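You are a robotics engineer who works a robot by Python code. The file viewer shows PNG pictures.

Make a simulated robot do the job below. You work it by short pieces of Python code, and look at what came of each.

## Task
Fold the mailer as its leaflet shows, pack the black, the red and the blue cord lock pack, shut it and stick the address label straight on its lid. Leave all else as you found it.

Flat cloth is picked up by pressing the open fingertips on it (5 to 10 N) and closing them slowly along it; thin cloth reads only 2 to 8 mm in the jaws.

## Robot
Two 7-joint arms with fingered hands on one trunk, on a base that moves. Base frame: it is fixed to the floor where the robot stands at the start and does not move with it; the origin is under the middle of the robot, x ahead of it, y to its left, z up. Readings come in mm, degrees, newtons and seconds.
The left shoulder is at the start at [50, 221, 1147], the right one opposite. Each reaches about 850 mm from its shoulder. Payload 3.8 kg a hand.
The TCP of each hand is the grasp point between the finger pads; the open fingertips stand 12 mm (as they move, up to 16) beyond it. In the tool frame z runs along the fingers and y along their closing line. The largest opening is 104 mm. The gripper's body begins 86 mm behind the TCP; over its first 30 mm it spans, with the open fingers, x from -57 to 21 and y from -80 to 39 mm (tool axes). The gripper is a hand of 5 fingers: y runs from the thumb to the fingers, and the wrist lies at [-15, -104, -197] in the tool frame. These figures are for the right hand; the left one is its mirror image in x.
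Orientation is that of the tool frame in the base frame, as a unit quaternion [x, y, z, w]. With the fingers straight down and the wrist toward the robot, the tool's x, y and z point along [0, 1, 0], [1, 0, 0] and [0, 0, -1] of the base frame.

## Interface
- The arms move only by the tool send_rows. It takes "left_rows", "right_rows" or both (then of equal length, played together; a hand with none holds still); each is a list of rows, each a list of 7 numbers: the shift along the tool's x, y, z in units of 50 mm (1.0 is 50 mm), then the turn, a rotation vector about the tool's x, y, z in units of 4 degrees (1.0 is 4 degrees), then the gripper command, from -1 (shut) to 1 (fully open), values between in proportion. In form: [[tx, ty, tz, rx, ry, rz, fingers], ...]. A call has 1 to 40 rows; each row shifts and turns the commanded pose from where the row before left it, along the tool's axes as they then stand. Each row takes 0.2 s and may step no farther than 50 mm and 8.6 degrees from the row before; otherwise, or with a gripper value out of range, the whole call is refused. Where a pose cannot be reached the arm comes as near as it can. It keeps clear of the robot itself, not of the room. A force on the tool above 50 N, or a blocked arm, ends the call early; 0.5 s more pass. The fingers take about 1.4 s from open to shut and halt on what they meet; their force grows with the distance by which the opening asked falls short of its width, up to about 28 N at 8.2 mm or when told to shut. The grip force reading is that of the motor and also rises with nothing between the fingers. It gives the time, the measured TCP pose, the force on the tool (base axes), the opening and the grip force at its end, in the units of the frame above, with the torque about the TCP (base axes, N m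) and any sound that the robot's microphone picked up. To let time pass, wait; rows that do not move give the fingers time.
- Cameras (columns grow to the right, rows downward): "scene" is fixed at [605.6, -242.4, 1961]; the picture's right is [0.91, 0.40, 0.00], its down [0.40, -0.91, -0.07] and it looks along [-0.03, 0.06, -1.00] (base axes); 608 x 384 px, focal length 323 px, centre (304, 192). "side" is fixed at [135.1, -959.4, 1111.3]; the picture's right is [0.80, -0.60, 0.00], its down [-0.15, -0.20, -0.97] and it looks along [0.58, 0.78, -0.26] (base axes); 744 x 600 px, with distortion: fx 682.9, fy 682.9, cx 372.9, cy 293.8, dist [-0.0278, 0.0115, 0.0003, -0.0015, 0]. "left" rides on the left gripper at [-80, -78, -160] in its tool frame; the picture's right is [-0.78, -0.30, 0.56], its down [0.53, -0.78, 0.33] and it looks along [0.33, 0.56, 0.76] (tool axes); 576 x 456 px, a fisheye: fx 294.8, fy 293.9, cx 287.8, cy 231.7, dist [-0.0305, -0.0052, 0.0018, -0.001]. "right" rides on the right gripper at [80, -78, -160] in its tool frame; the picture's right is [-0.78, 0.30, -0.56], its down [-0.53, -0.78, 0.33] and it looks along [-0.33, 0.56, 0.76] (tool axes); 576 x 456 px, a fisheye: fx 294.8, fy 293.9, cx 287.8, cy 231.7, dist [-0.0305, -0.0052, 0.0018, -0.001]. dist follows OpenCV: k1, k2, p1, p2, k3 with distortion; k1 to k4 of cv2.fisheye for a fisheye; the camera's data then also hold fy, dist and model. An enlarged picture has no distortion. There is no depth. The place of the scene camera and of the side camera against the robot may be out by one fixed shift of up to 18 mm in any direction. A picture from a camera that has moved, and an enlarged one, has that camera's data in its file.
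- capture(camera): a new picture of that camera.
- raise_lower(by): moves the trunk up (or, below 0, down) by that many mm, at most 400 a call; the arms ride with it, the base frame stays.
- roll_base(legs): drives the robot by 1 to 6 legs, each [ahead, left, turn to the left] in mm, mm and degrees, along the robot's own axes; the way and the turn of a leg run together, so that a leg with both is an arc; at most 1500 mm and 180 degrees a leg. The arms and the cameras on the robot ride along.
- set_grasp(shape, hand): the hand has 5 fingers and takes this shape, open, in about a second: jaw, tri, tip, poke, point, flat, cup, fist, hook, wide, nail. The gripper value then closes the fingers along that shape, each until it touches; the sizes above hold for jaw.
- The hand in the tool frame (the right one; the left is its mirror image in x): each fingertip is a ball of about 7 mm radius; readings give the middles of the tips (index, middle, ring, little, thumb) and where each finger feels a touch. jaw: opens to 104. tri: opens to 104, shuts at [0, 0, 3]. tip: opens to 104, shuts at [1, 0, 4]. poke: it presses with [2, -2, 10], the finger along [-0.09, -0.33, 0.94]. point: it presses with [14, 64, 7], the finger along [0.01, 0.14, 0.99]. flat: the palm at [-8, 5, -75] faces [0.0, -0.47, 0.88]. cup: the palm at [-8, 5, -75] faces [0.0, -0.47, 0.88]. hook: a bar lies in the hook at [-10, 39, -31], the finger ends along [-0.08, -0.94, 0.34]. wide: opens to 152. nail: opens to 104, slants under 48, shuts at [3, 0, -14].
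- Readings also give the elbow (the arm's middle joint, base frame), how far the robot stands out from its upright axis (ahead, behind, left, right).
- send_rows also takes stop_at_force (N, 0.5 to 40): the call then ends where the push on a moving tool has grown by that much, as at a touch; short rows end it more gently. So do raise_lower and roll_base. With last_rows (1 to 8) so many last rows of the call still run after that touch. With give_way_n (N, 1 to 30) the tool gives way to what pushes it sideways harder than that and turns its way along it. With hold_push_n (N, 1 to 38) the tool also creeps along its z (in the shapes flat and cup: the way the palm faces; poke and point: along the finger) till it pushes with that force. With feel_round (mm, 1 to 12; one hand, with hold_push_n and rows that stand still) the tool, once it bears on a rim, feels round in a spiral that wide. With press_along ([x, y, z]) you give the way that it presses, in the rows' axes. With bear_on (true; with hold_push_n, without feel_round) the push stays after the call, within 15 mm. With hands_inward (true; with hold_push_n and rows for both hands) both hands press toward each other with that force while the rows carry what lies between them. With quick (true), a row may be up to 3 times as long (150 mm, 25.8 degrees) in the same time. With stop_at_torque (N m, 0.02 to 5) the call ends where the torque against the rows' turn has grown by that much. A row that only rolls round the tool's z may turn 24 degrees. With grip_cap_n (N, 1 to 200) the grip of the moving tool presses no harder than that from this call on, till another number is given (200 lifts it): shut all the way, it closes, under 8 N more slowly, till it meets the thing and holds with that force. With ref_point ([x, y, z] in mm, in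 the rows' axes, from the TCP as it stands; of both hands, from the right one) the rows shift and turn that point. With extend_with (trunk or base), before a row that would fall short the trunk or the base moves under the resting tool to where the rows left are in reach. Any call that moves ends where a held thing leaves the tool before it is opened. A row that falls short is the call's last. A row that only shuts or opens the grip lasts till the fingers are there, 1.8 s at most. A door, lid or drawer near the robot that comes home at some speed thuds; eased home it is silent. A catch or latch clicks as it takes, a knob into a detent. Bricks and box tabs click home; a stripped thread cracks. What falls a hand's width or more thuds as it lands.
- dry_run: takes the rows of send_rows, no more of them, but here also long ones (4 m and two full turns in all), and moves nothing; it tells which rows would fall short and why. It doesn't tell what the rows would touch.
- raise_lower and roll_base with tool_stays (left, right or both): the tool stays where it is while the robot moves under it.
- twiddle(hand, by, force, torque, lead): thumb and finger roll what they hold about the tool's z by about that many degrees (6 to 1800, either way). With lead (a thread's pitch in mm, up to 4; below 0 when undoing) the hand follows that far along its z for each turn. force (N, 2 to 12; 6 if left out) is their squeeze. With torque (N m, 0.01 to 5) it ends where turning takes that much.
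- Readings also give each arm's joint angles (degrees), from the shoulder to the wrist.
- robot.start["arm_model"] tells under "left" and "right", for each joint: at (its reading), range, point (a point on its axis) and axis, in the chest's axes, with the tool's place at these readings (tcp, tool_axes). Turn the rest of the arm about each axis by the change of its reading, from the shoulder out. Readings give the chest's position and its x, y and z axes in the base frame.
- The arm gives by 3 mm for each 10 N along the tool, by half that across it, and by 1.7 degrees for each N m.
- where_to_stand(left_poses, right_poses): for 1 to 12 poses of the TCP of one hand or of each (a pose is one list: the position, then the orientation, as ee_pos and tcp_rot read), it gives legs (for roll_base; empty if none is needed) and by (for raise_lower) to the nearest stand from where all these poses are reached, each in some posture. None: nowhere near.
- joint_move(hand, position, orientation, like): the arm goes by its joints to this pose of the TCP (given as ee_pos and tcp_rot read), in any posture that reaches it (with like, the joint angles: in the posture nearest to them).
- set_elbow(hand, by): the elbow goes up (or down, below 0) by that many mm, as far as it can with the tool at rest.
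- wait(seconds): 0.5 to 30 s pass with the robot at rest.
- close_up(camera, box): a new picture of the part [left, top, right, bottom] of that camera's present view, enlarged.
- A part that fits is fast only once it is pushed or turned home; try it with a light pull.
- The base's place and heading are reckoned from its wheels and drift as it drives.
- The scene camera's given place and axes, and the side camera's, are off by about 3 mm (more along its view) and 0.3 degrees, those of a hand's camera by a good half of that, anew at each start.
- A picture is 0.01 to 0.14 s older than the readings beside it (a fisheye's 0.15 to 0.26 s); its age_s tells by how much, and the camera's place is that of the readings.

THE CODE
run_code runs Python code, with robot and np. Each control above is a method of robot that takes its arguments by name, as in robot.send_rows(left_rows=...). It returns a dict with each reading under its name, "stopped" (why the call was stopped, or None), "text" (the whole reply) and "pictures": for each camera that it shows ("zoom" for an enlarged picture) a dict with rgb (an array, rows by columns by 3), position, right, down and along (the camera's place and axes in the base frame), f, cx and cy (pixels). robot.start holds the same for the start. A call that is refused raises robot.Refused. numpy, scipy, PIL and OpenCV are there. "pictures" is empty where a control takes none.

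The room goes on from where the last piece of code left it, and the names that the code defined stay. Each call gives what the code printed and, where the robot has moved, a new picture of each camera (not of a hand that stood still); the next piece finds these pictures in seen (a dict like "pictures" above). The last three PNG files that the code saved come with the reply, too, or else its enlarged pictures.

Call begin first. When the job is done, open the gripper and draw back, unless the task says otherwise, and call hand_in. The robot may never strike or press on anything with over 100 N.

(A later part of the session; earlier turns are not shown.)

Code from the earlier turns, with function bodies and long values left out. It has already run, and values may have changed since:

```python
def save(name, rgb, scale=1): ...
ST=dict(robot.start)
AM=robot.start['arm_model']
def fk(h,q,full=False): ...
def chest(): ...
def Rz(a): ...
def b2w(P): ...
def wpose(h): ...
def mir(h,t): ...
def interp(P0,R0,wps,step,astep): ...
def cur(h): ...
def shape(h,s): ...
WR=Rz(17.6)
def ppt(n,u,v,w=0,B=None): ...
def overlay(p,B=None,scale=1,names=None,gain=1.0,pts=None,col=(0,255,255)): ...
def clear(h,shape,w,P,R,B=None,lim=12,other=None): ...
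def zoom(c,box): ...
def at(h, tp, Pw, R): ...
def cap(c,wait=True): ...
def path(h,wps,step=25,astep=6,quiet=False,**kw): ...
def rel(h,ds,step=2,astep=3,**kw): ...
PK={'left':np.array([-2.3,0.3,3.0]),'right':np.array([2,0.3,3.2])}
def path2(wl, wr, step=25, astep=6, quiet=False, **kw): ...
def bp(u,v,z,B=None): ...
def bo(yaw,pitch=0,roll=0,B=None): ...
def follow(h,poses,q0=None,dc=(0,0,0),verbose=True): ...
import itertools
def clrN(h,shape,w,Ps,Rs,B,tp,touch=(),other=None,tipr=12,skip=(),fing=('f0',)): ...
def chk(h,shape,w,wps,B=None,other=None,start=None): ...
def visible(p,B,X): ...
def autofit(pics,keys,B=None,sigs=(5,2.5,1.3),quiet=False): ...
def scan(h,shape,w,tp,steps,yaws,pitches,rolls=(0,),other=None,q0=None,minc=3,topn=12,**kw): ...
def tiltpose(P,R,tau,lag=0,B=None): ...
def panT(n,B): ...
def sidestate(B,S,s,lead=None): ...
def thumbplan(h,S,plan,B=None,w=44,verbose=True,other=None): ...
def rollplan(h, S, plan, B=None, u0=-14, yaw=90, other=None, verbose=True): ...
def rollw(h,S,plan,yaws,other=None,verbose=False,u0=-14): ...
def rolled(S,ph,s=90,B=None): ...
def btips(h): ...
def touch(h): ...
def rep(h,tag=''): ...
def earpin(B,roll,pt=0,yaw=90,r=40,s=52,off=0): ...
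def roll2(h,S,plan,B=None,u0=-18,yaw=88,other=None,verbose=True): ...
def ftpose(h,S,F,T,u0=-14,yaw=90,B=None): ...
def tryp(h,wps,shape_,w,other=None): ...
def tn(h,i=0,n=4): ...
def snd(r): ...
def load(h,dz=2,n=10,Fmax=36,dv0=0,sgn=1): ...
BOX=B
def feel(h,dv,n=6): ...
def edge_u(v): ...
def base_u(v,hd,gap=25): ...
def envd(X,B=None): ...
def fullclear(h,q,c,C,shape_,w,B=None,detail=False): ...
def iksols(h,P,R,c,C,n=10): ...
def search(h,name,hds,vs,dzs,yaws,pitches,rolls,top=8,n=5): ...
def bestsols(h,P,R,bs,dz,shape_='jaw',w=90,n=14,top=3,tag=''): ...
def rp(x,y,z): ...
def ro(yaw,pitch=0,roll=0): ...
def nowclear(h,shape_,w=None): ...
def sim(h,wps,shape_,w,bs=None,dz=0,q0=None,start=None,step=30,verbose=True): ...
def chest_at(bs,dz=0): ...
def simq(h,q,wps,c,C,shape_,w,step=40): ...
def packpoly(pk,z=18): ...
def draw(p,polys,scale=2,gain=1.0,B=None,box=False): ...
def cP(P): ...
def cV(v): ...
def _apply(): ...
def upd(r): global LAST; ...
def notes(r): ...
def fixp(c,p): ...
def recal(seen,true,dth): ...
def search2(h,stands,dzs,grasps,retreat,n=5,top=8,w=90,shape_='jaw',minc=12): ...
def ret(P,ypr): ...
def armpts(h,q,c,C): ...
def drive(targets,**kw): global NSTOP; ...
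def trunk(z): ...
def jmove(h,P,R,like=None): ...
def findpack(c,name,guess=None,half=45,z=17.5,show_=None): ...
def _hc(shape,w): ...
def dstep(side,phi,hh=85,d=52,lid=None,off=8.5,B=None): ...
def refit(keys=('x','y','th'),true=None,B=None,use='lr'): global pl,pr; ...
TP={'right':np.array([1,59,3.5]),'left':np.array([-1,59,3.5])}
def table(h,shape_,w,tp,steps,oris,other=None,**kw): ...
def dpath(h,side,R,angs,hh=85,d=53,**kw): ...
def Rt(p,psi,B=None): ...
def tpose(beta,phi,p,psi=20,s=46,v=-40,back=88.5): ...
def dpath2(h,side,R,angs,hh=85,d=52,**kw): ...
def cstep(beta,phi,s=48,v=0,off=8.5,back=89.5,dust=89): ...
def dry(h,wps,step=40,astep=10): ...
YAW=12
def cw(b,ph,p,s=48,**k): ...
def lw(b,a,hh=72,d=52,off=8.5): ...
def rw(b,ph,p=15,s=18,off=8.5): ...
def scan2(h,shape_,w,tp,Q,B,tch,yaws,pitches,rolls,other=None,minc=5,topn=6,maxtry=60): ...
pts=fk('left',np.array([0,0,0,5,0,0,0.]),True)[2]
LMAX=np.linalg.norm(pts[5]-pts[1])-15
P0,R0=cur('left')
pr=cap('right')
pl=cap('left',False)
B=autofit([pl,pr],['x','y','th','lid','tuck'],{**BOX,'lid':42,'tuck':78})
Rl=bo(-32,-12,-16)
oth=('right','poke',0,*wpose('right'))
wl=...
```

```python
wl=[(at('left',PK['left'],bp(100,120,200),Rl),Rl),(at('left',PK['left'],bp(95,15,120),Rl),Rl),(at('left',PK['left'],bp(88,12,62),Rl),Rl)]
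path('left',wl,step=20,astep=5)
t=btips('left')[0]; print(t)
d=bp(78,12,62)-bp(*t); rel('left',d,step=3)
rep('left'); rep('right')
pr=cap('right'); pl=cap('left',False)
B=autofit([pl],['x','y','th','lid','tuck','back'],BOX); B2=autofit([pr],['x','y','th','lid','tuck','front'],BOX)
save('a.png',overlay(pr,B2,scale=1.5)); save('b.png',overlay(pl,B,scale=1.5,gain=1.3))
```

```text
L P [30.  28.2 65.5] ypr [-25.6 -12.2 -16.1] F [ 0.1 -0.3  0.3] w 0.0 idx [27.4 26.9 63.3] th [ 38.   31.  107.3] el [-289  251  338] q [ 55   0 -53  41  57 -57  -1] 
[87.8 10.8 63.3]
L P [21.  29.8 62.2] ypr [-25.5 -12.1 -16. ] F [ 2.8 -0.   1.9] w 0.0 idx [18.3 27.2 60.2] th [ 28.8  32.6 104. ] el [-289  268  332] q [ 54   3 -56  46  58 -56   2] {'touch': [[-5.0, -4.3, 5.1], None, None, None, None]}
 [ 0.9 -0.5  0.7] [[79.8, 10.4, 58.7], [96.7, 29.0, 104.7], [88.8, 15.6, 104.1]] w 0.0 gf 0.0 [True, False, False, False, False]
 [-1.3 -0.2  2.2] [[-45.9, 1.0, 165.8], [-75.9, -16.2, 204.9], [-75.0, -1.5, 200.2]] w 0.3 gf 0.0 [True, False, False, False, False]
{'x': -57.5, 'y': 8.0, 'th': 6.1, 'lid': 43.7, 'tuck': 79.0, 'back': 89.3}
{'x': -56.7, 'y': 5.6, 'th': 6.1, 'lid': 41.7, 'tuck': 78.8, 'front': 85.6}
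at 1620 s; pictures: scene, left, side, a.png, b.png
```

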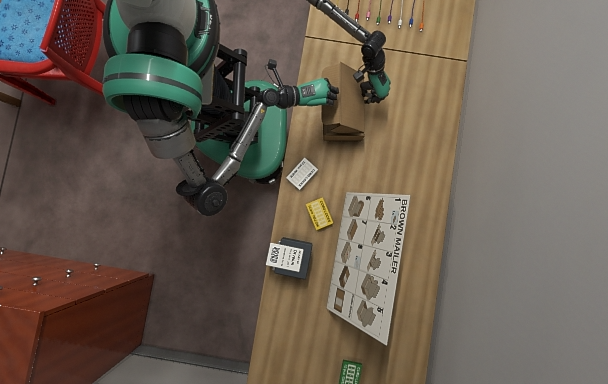

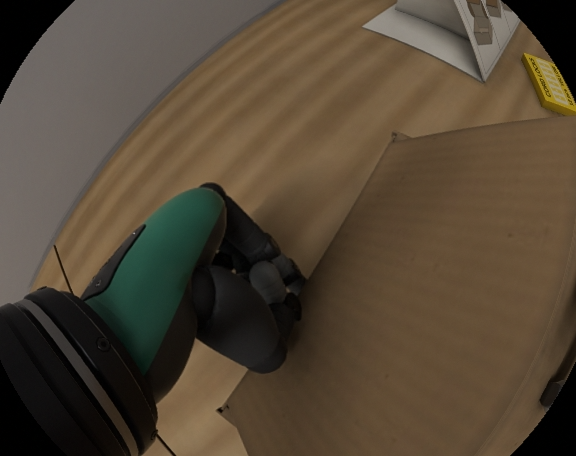

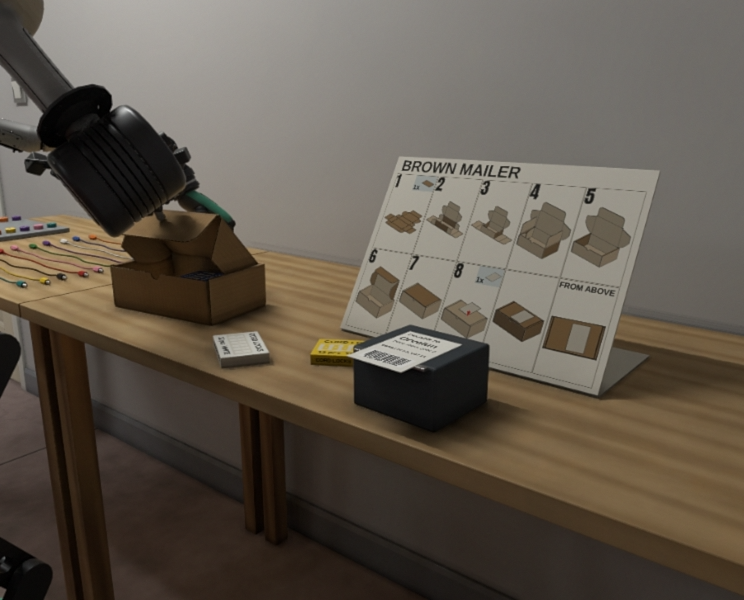

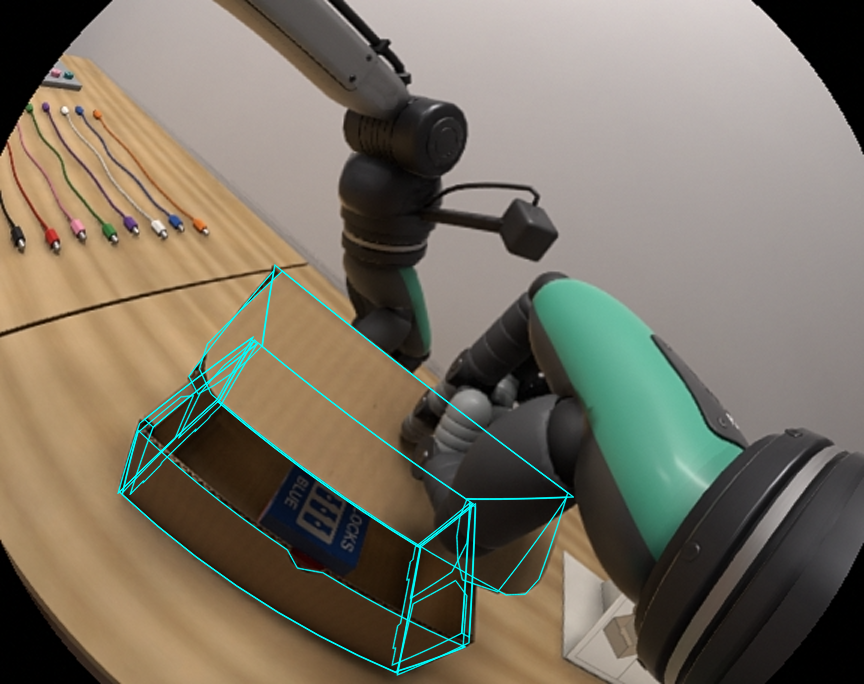

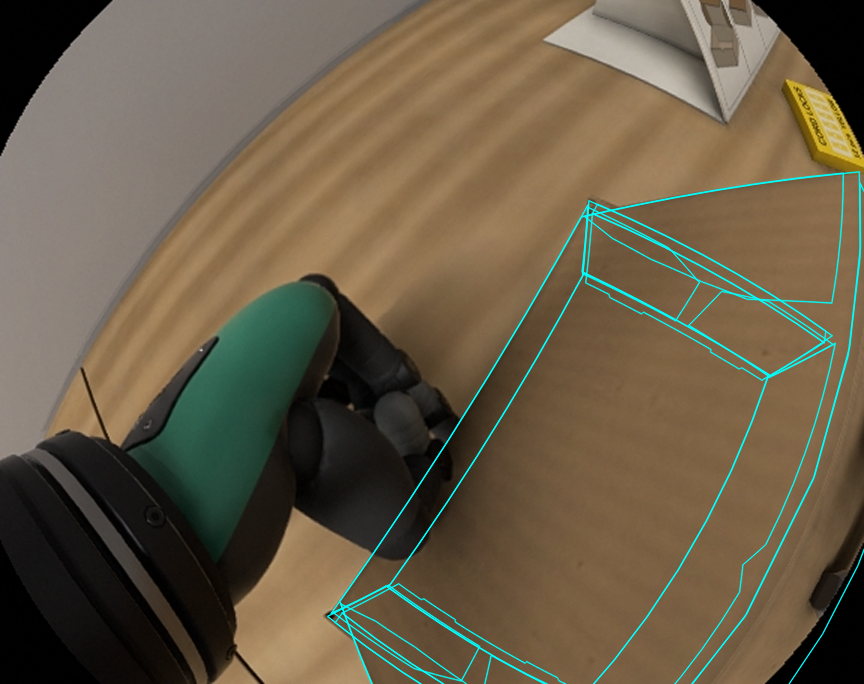

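```python
BOX.update(x=-57.2,y=6.8,th=6.05,back=89.3,lid=43.5,tuck=79,front=86)
P0,R0=cur('right')
path('right',[(P0+Rz(6)@np.array([5,0,18]),R0),(P0+Rz(6)@np.array([-4,0,42]),R0)],step=6)
rep('right'); rep('left')
pr=cap('right'); pl=cap('left',False)
B=autofit([pl,pr],['x','y','th','lid','tuck'],{**BOX,'lid':30,'tuck':72})
save('a.png',overlay(pr,B,scale=1.5)); save('b.png',overlay(pl,B,scale=1.5,gain=1.3))
```

```text
R P [-112.6   -0.2  210. ] ypr [18.1 33.8  0.2] F [ 0.9 -0.5  0.2] w 0.3 idx [-111.2    2.3  207.6] th [-138.7   -3.1  242.2] el [-420 -378  293] q [ 14  47 -54 135 -24 -59  67] 
 [0.2 0.3 0.3] [[-54.1, 1.2, 207.4], [-82.8, -16.0, 246.8], [-81.9, -1.3, 242.0]] w 0.3 gf 0.0 []
 [0.5 0.9 0.6] [[76.5, 12.0, 59.6], [95.3, 29.1, 104.5], [87.4, 15.7, 103.9]] w 0.0 gf 0.0 []
{'x': -60.6, 'y': 7.1, 'th': 6.1, 'lid': 33.6, 'tuck': 65.8}
at 1624 s; pictures: scene, right, side, a.png, b.png
```

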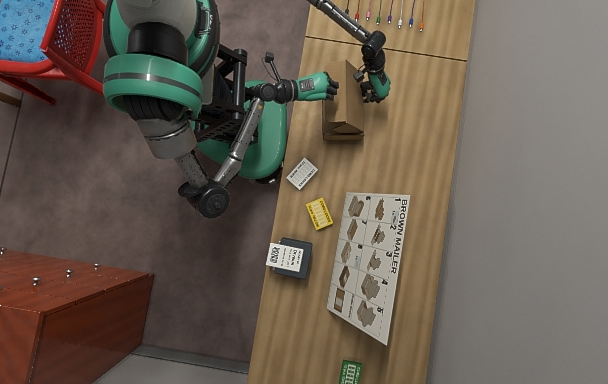

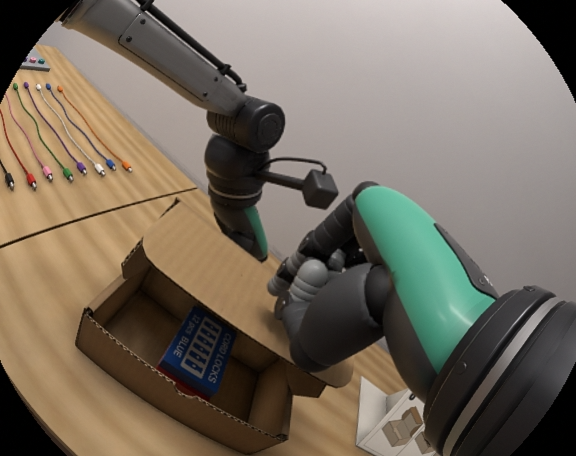

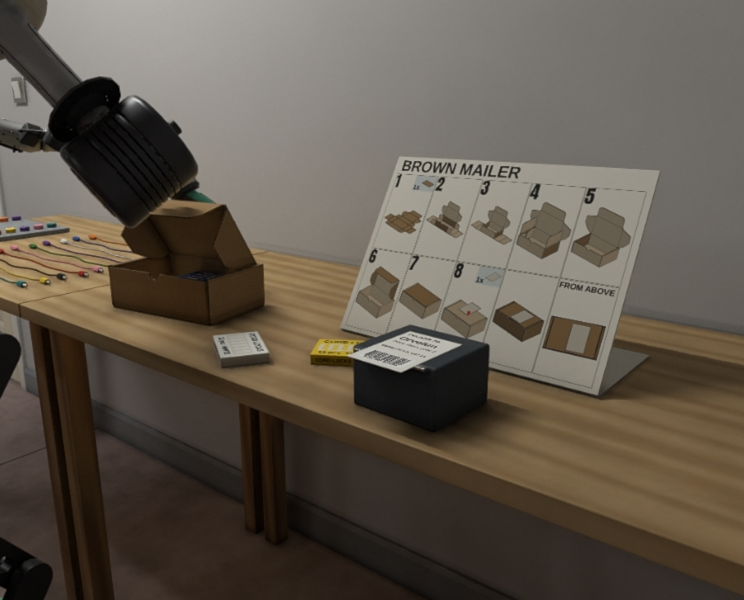

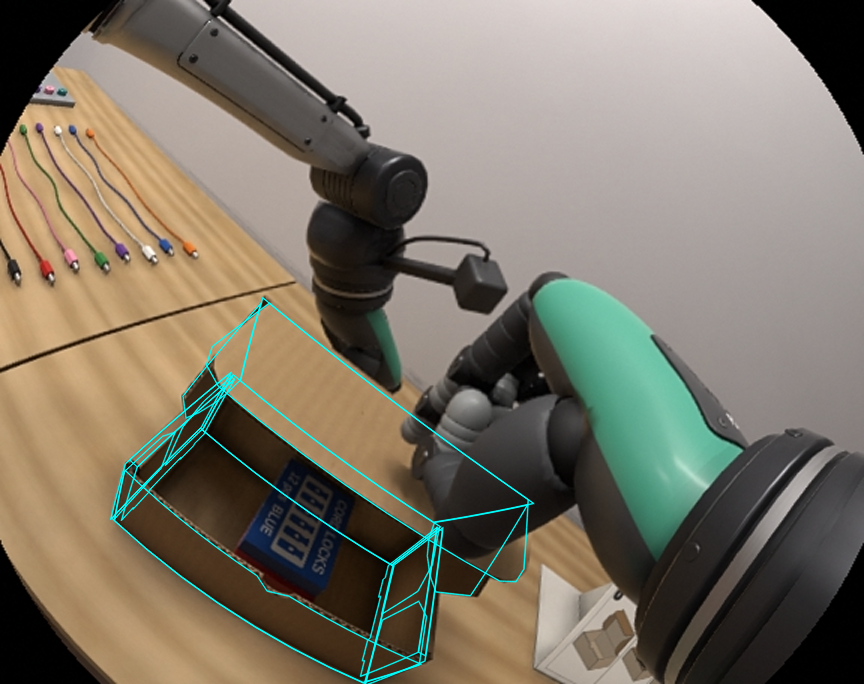

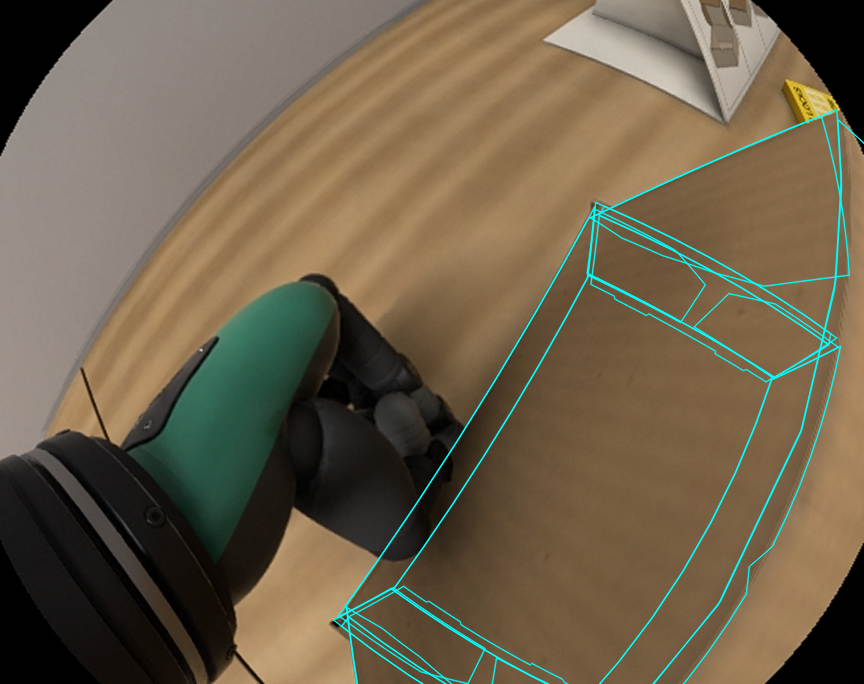

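```python
BOX.update(x=-59.6,y=7.0,th=6.05,lid=33.6,tuck=66)
def rw(b,ph,p,s=46,off=8.5): return cw(b,ph,p,s=s,off=off,back=89.3)
ws=[rw(33,66,34,off=22),rw(33,66,34),rw(38,78,40),rw(43,90,47),rw(48,102,54)]
path('right',ws,step=4,astep=2,stop_at_force=9)
rep('right'); rep('left')
pr=cap('right'); pl=cap('left',False)
B=autofit([pl,pr],['x','y','th','lid','tuck','back'],{**BOX,'lid':48,'tuck':96,'x':-57})
save('a.png',overlay(pr,B,scale=1.5)); save('b.png',overlay(pl,B,scale=1.5,gain=1.3))
zs=zoom('side',[130,200,280,330]); save('c.png',np.clip(zs['rgb']*1.8,0,255),1.0)
```

```text
R P [-123.1   -0.6  133.1] ypr [18.4 53.9  0.2] F [-3.  -0.8  2.3] w 0.3 idx [-121.     2.8  132. ] th [-158.2   -6.6  154.5] el [-470 -364  263] q [  1  42 -58 114 -82 -48 109] {'touch': [[-2.9, 3.1, 8.8], None, None, None, None]}
 [-1.5 -0.1  1.9] [[-63.1, 1.6, 132.0], [-101.7, -18.2, 157.1], [-99.5, -3.2, 154.0]] w 0.3 gf 0.0 [True, False, False, False, False]
 [ 0.6 -0.7 -0.5] [[79.9, 11.9, 59.9], [97.6, 28.7, 104.6], [89.7, 15.3, 104.0]] w 0.0 gf 0.2 [True, False, False, False, False]
{'x': -60.9, 'y': 6.2, 'th': 6.1, 'lid': 51.1, 'tuck': 93.0, 'back': 88.0}
at 1631 s; pictures: scene, right, side, a.png, b.png, c.png
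```

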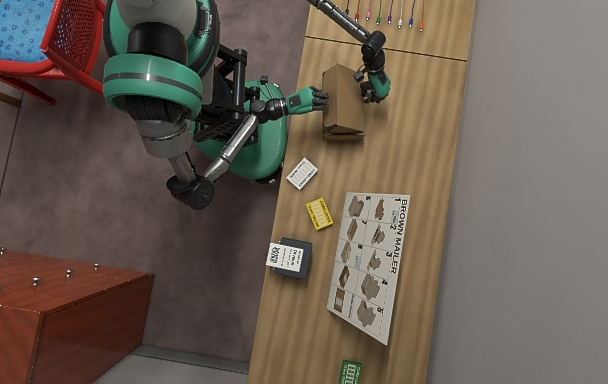

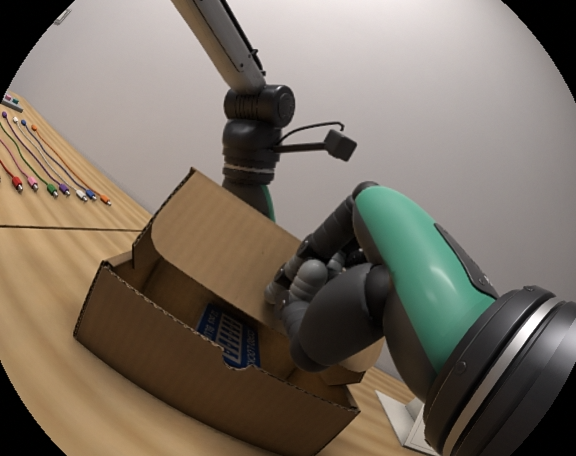

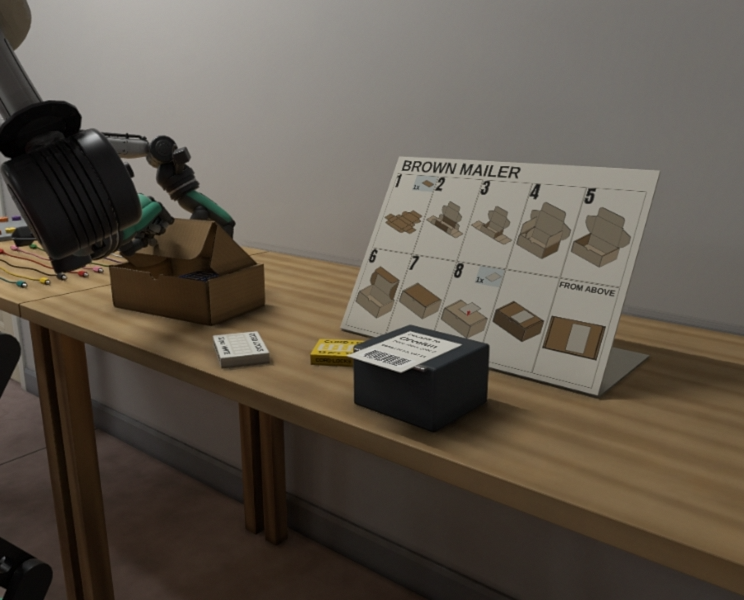

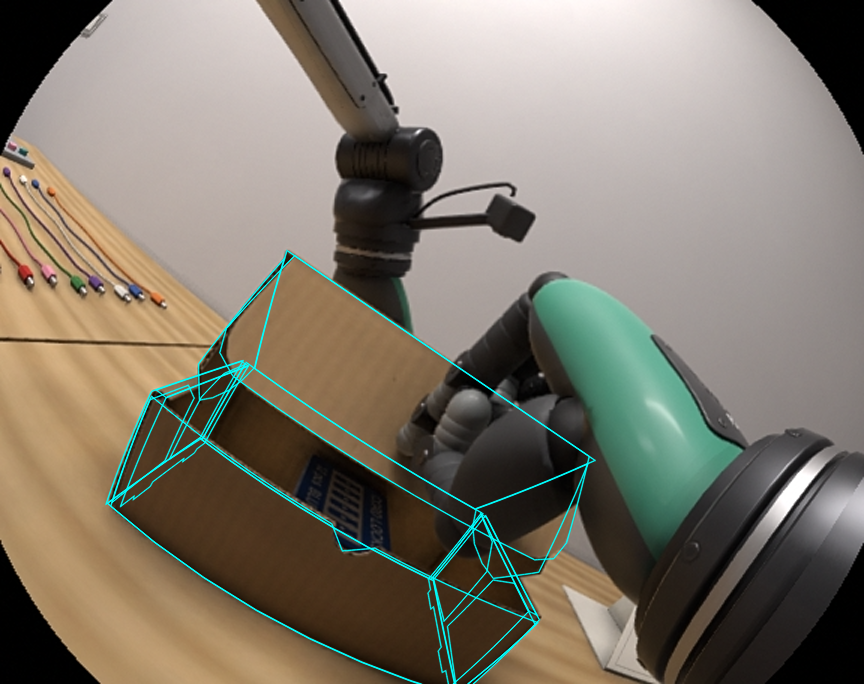

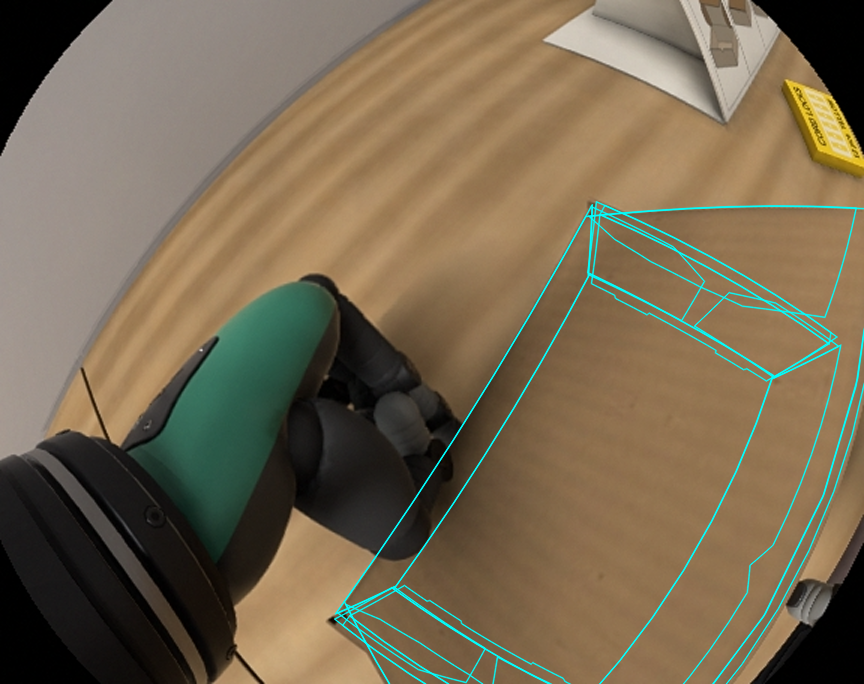

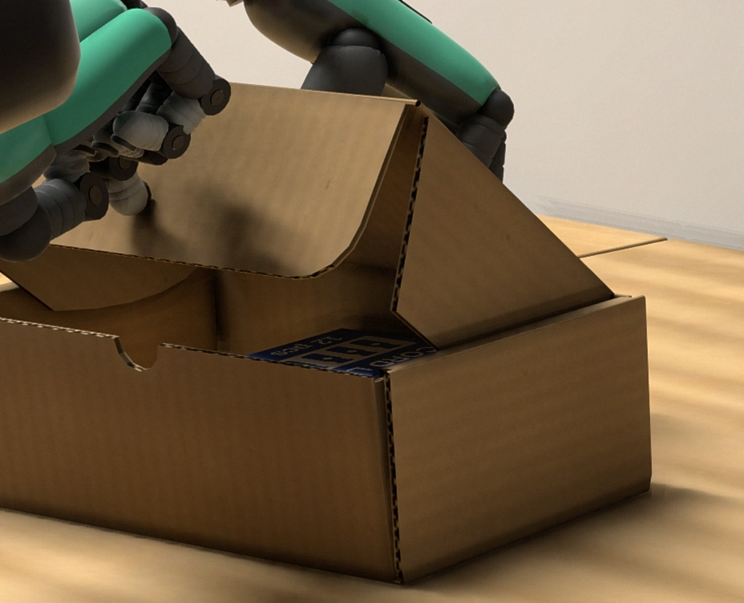

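```python
ws=[rw(51,109,57),rw(55,112,60)]
path('right',ws,step=3,astep=2,stop_at_force=6)
rep('right')
pr=cap('right'); pl=cap('left',False)
B=autofit([pl,pr],['x','y','th','lid','tuck','back','front'],{**BOX,'lid':57,'tuck':102,'x':-59.5,'back':88})
loc=lambda P,B=None: ((np.array(P)-[(B or BOX)['x'],(B or BOX)['y'],0])@Rz((B or BOX)['th'])).round(1)
print('tip',loc(ppt('tuck',347.44,0,-1.5,B),B),'wall inner top',loc(ppt('front',-143.42,50,1.5,B),B))
save('a.png',overlay(pr,B,scale=1.5)); save('b.png',overlay(pl,B,scale=1.5,gain=1.3))
zs=zoom('side',[130,200,280,330]); save('c.png',np.clip(zs['rgb']*1.8,0,255),1.0)
```

```text
R P [-120.2   -1.6  112.4] ypr [18.2 59.9  0. ] F [-1.7 -0.3  0.9] w 0.3 idx [-120.1    1.6  108.6] th [-157.6   -7.4  129.4] el [-468 -352  258] q [  3  39 -61 105 -96 -52 121] {'touch': [[-2.5, -0.1, 8.1], None, None, None, None]}
 [-2.4 -0.3  0.8] [[-60.4, 1.1, 109.1], [-101.1, -19.7, 132.6], [-98.8, -4.0, 129.5]] w 0.3 gf 0.0 [True, False, False, False, False]
{'x': -61.6, 'y': 6.9, 'th': 6.7, 'lid': 53.6, 'tuck': 108.1, 'back': 86.4, 'front': 86.7}
tip [-56.5   0.   96.8] wall inner top [-71.5  50.   76.2]
at 1634 s; pictures: scene, right, side, a.png, b.png, c.png
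```

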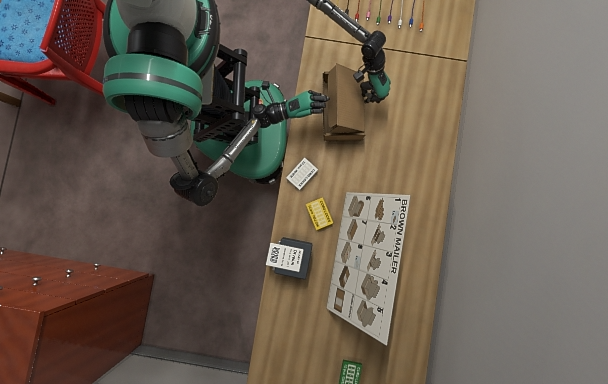

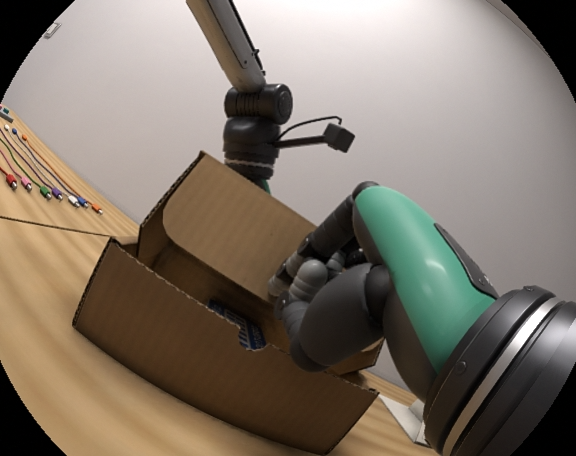

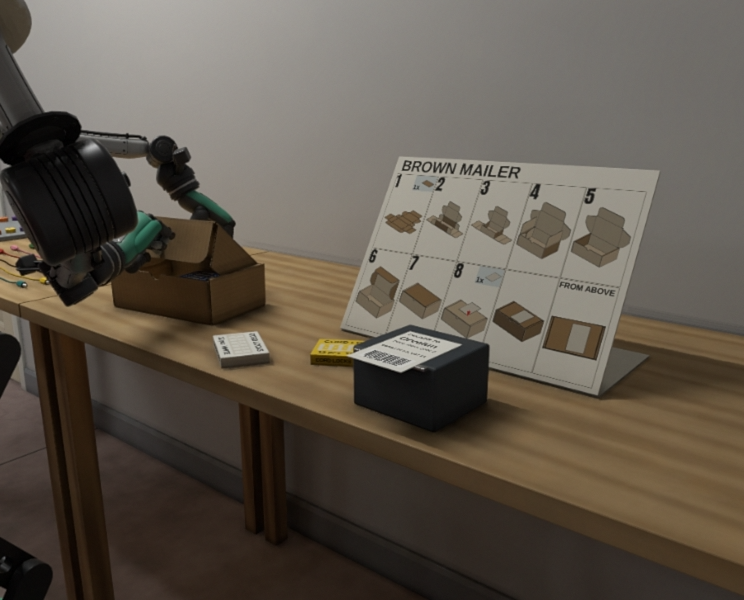

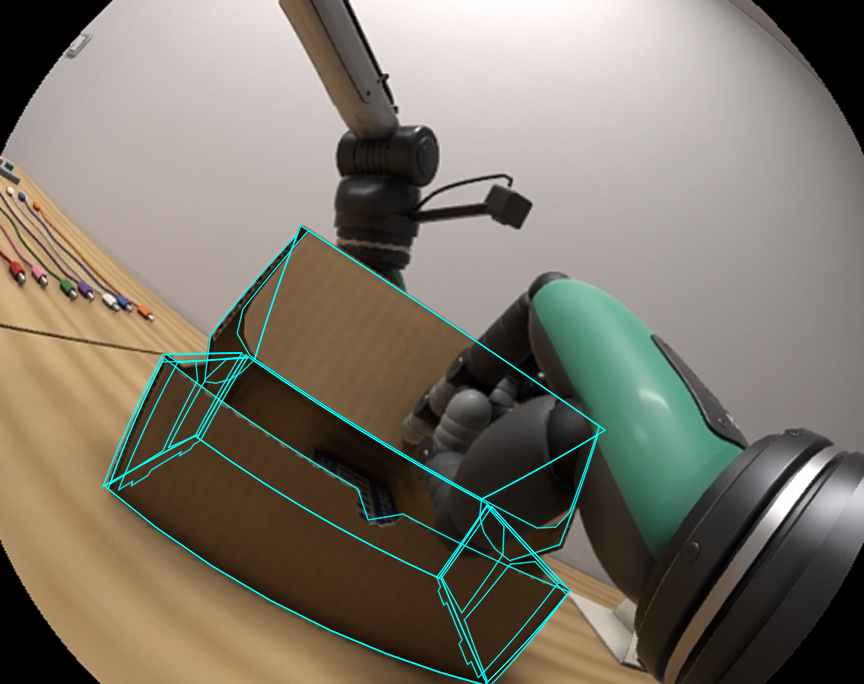

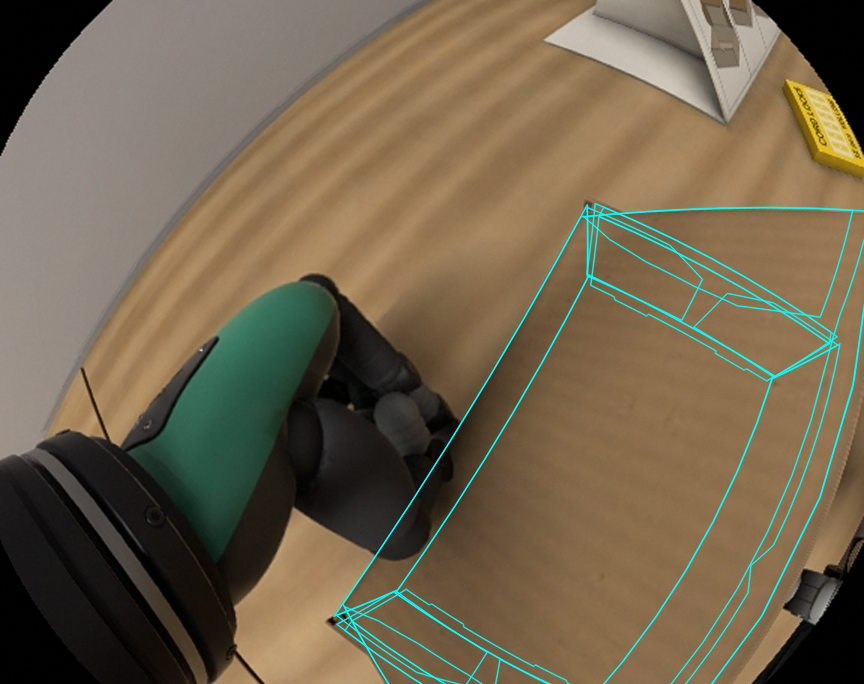

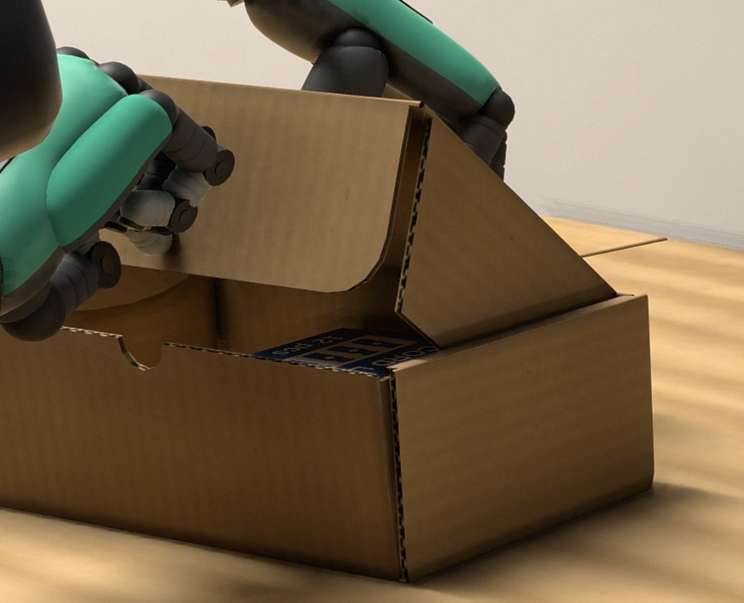

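```python
P0,R0=cur('right')
path('right',[(P0+Rz(6)@np.array([-16,0,12]),R0),(P0+Rz(6)@np.array([-32,0,42]),bo(YAW,52,0))],step=8,astep=3)
pr=cap('right'); pl=cap('left',False)
B=autofit([pl,pr],['x','y','th','lid','tuck','back'],{**BOX,'lid':45,'tuck':82,'x':-60,'back':88})
save('a.png',overlay(pr,B,scale=1.5)); save('b.png',overlay(pl,B,scale=1.5,gain=1.3))
BOX.update(B); oth=('right','poke',0,*wpose('right'))
def lstep(beta,hh=80,v=12,off=8.5):
    Bq={**BOX,'lid':beta+90-BOX['back']}; return ppt('lid',143.42+hh,v,-off,Bq),Bq,('lid',)
b0=BOX['back']+BOX['lid']-90
table('left','poke',0,PK['left'],[lstep(b) for b in(b0,55,70,90)],[(-32,-12,-16),(-45,-10,-25),(-45,0,-30),(-60,0,-25),(-50,10,-35),(-30,0,-25)],other=oth)
```

```text
R P [-150.3   -3.9  155.6] ypr [18.2 51.8  0.1] F [ 0.8 -0.  -0.6] w 0.3 idx [-148.4   -1.3  153.7] th [-184.5   -8.6  178.6] el [-487 -377  275] q [ -3  45 -57 123 -78 -50 101] 
{'x': -61.9, 'y': 7.7, 'th': 7.2, 'lid': 43.3, 'tuck': 80.0, 'back': 87.2}
(-32, -12, -16) 19:lid:t 26:lid:t 25:lid:f0 14:lid:f3
(-45, -10, -25) 22:lid:t 26:lid:f0 25:lid:f0 7:lid:f3
(-45, 0, -30) 18:lid:t 23:lid:t 26:lid:f3 8:lid:f3
(-60, 0, -25) 21:lid:t 26:lid:t 26:lid:f0 13:lid:f3
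(-50, 10, -35) 12:lid:t 19:lid:t 21:lid:f3 6:lid:f3
(-30, 0, -25) 10:lid:t 20:lid:t 26:lid:t 13:lid:f3
at 1637 s; pictures: scene, right, side, a.png, b.png
```

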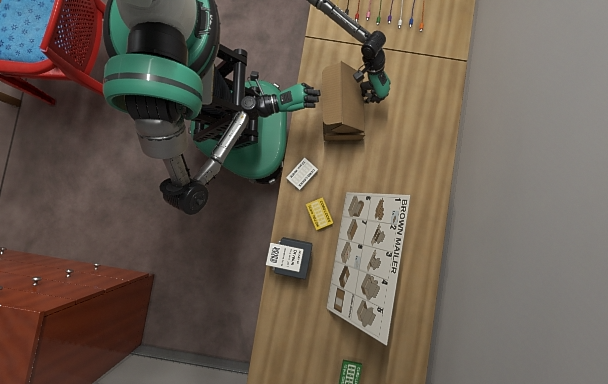

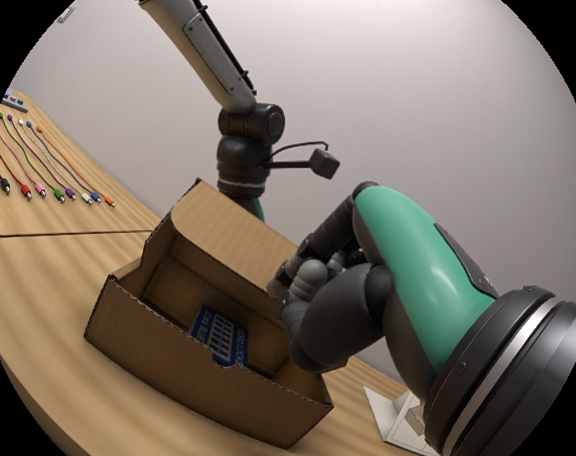

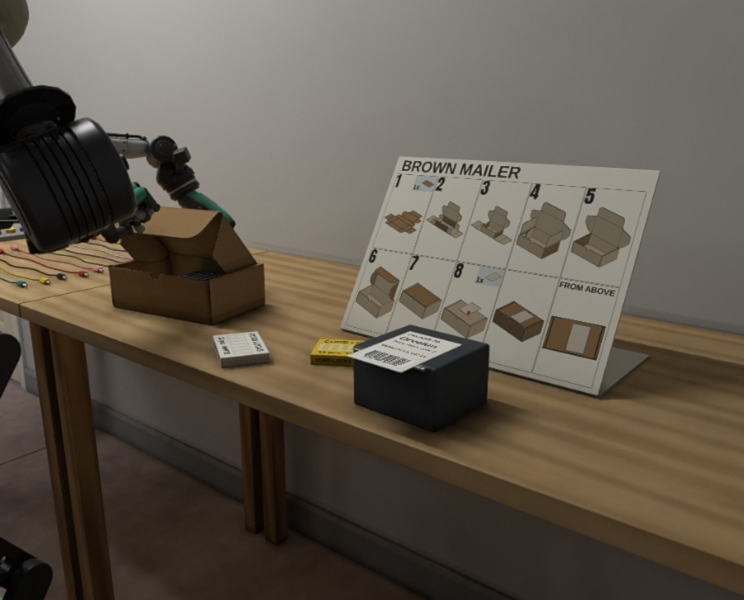

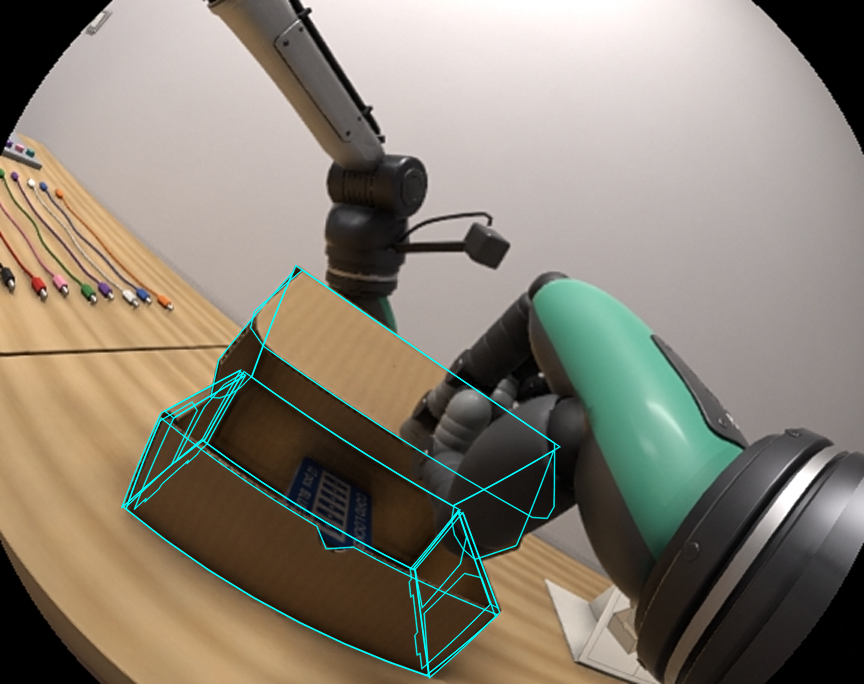

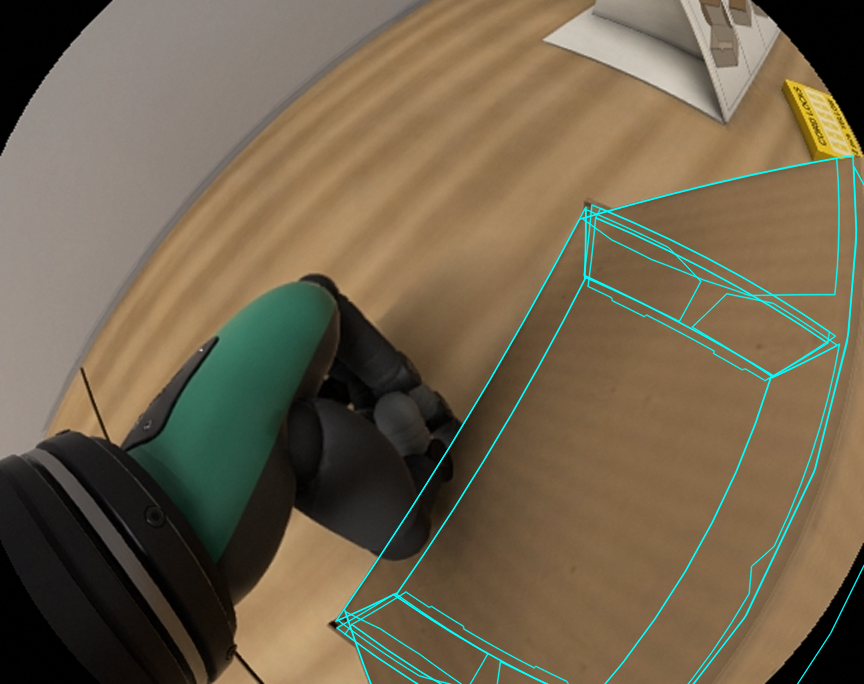

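```python
BOX.update(x=-61.0,y=7.3,th=6.9,back=87.8,lid=42.7,tuck=80,front=86.5)
Rl=bo(-38,-10,-18)
def lw(b,hh=82,off=8.5): return at('left',PK['left'],lstep(b,hh=hh,v=6,off=off)[0],Rl),Rl
def rw(b,ph,p,s=42,off=8.5): return cw(b,ph,p,s=s,off=off,back=BOX['back'])
P0,R0=cur('left')
wl=[(P0+[10,2,4],R0),(P0+[10,2,50],R0),lw(40.5,off=30),lw(40.5,off=10)]
c=chk('left','poke',0,wl,other=('right','poke',0,*rw(40.5,80,46)))
path('left',wl,step=10,astep=3)
path('right',[rw(40.5,80,46,off=25),rw(40.5,80,46,off=10)],step=8,astep=3)
seq=[(44,86,48),(48,95,52),(53,102,55),(56,104,56)]
path2([lw(b+1) for b,_,_ in seq],[rw(*s_) for s_ in seq],step=3,astep=2,stop_at_force=7)
pr=cap('right'); pl=cap('left',False)
B=autofit([pl,pr],['x','y','th','lid','tuck','back'],{**BOX,'lid':57,'tuck':100})
print('tip',loc(ppt('tuck',347.44,0,-1.5,B),B),'wall inner top',loc(ppt('front',-143.42,50,1.5,B),B),btips('right')[0],btips('left')[0])
save('a.png',overlay(pr,B,scale=1.5)); save('b.png',overlay(pl,B,scale=1.5,gain=1.3))
zs=zoom('side',[130,200,280,330]); save('c.png',np.clip(zs['rgb']*1.8,0,255),1.0)
```

```text
clear [(10.5, 'back:f0'), (15.1, 'back:f0'), (22.4, 'lid:f0'), (2.4, 'lid:f0')]
L P [-35.9  16.2 147. ] ypr [-30.5 -10.2 -17.9] F [1.1 0.  0.1] w 0.0 idx [-38.7  14.3 144.6] th [-28.3  20.3 188.7] el [-312  321  317] q [ 50  15 -55  78  57 -68  14] 
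R P [-118.9   -0.6  166.1] ypr [19.  45.8 -0. ] F [ 0.1 -0.5 -0.3] w 0.3 idx [-117.3    1.9  163.9] th [-150.7   -4.9  192.5] el [-465 -375  275] q [  2  45 -53 125 -58 -46  87] 
L P [-50.7  14.2 129.8] ypr [-30.5 -10.2 -17.9] F [1.5 0.8 1.8] w 0.0 idx [-50.5  10.5 126.4] th [-43.1  18.2 171.5] el [-321  327  307] q [ 47  16 -56  80  55 -67  16] {'touch': [[-5.0, 5.7, 11.9], None, None, None, None]}
R P [-123.    -0.9  116.8] ypr [18.9 55.6  0. ] F [-2.1 -1.7  0.1] w 0.3 idx [-123.2    2.5  114. ] th [-158.6   -6.4  137.5] el [-477 -358  262] q [  0  41 -58 110 -89 -48 115] {'touch': [[-3.4, 1.3, 8.5], None, None, None, None]}
{'x': -59.3, 'y': 5.8, 'th': 7.2, 'lid': 57.7, 'tuck': 99.0, 'back': 89.8}
tip [-73.1   0.   83.6] wall inner top [-71.7  50.   76.2] [-62.2   2.6 113.9] [ 10.4   2.2 126.9]
at 1647 s; pictures: scene, right, left, side, a.png, b.png, c.png
```

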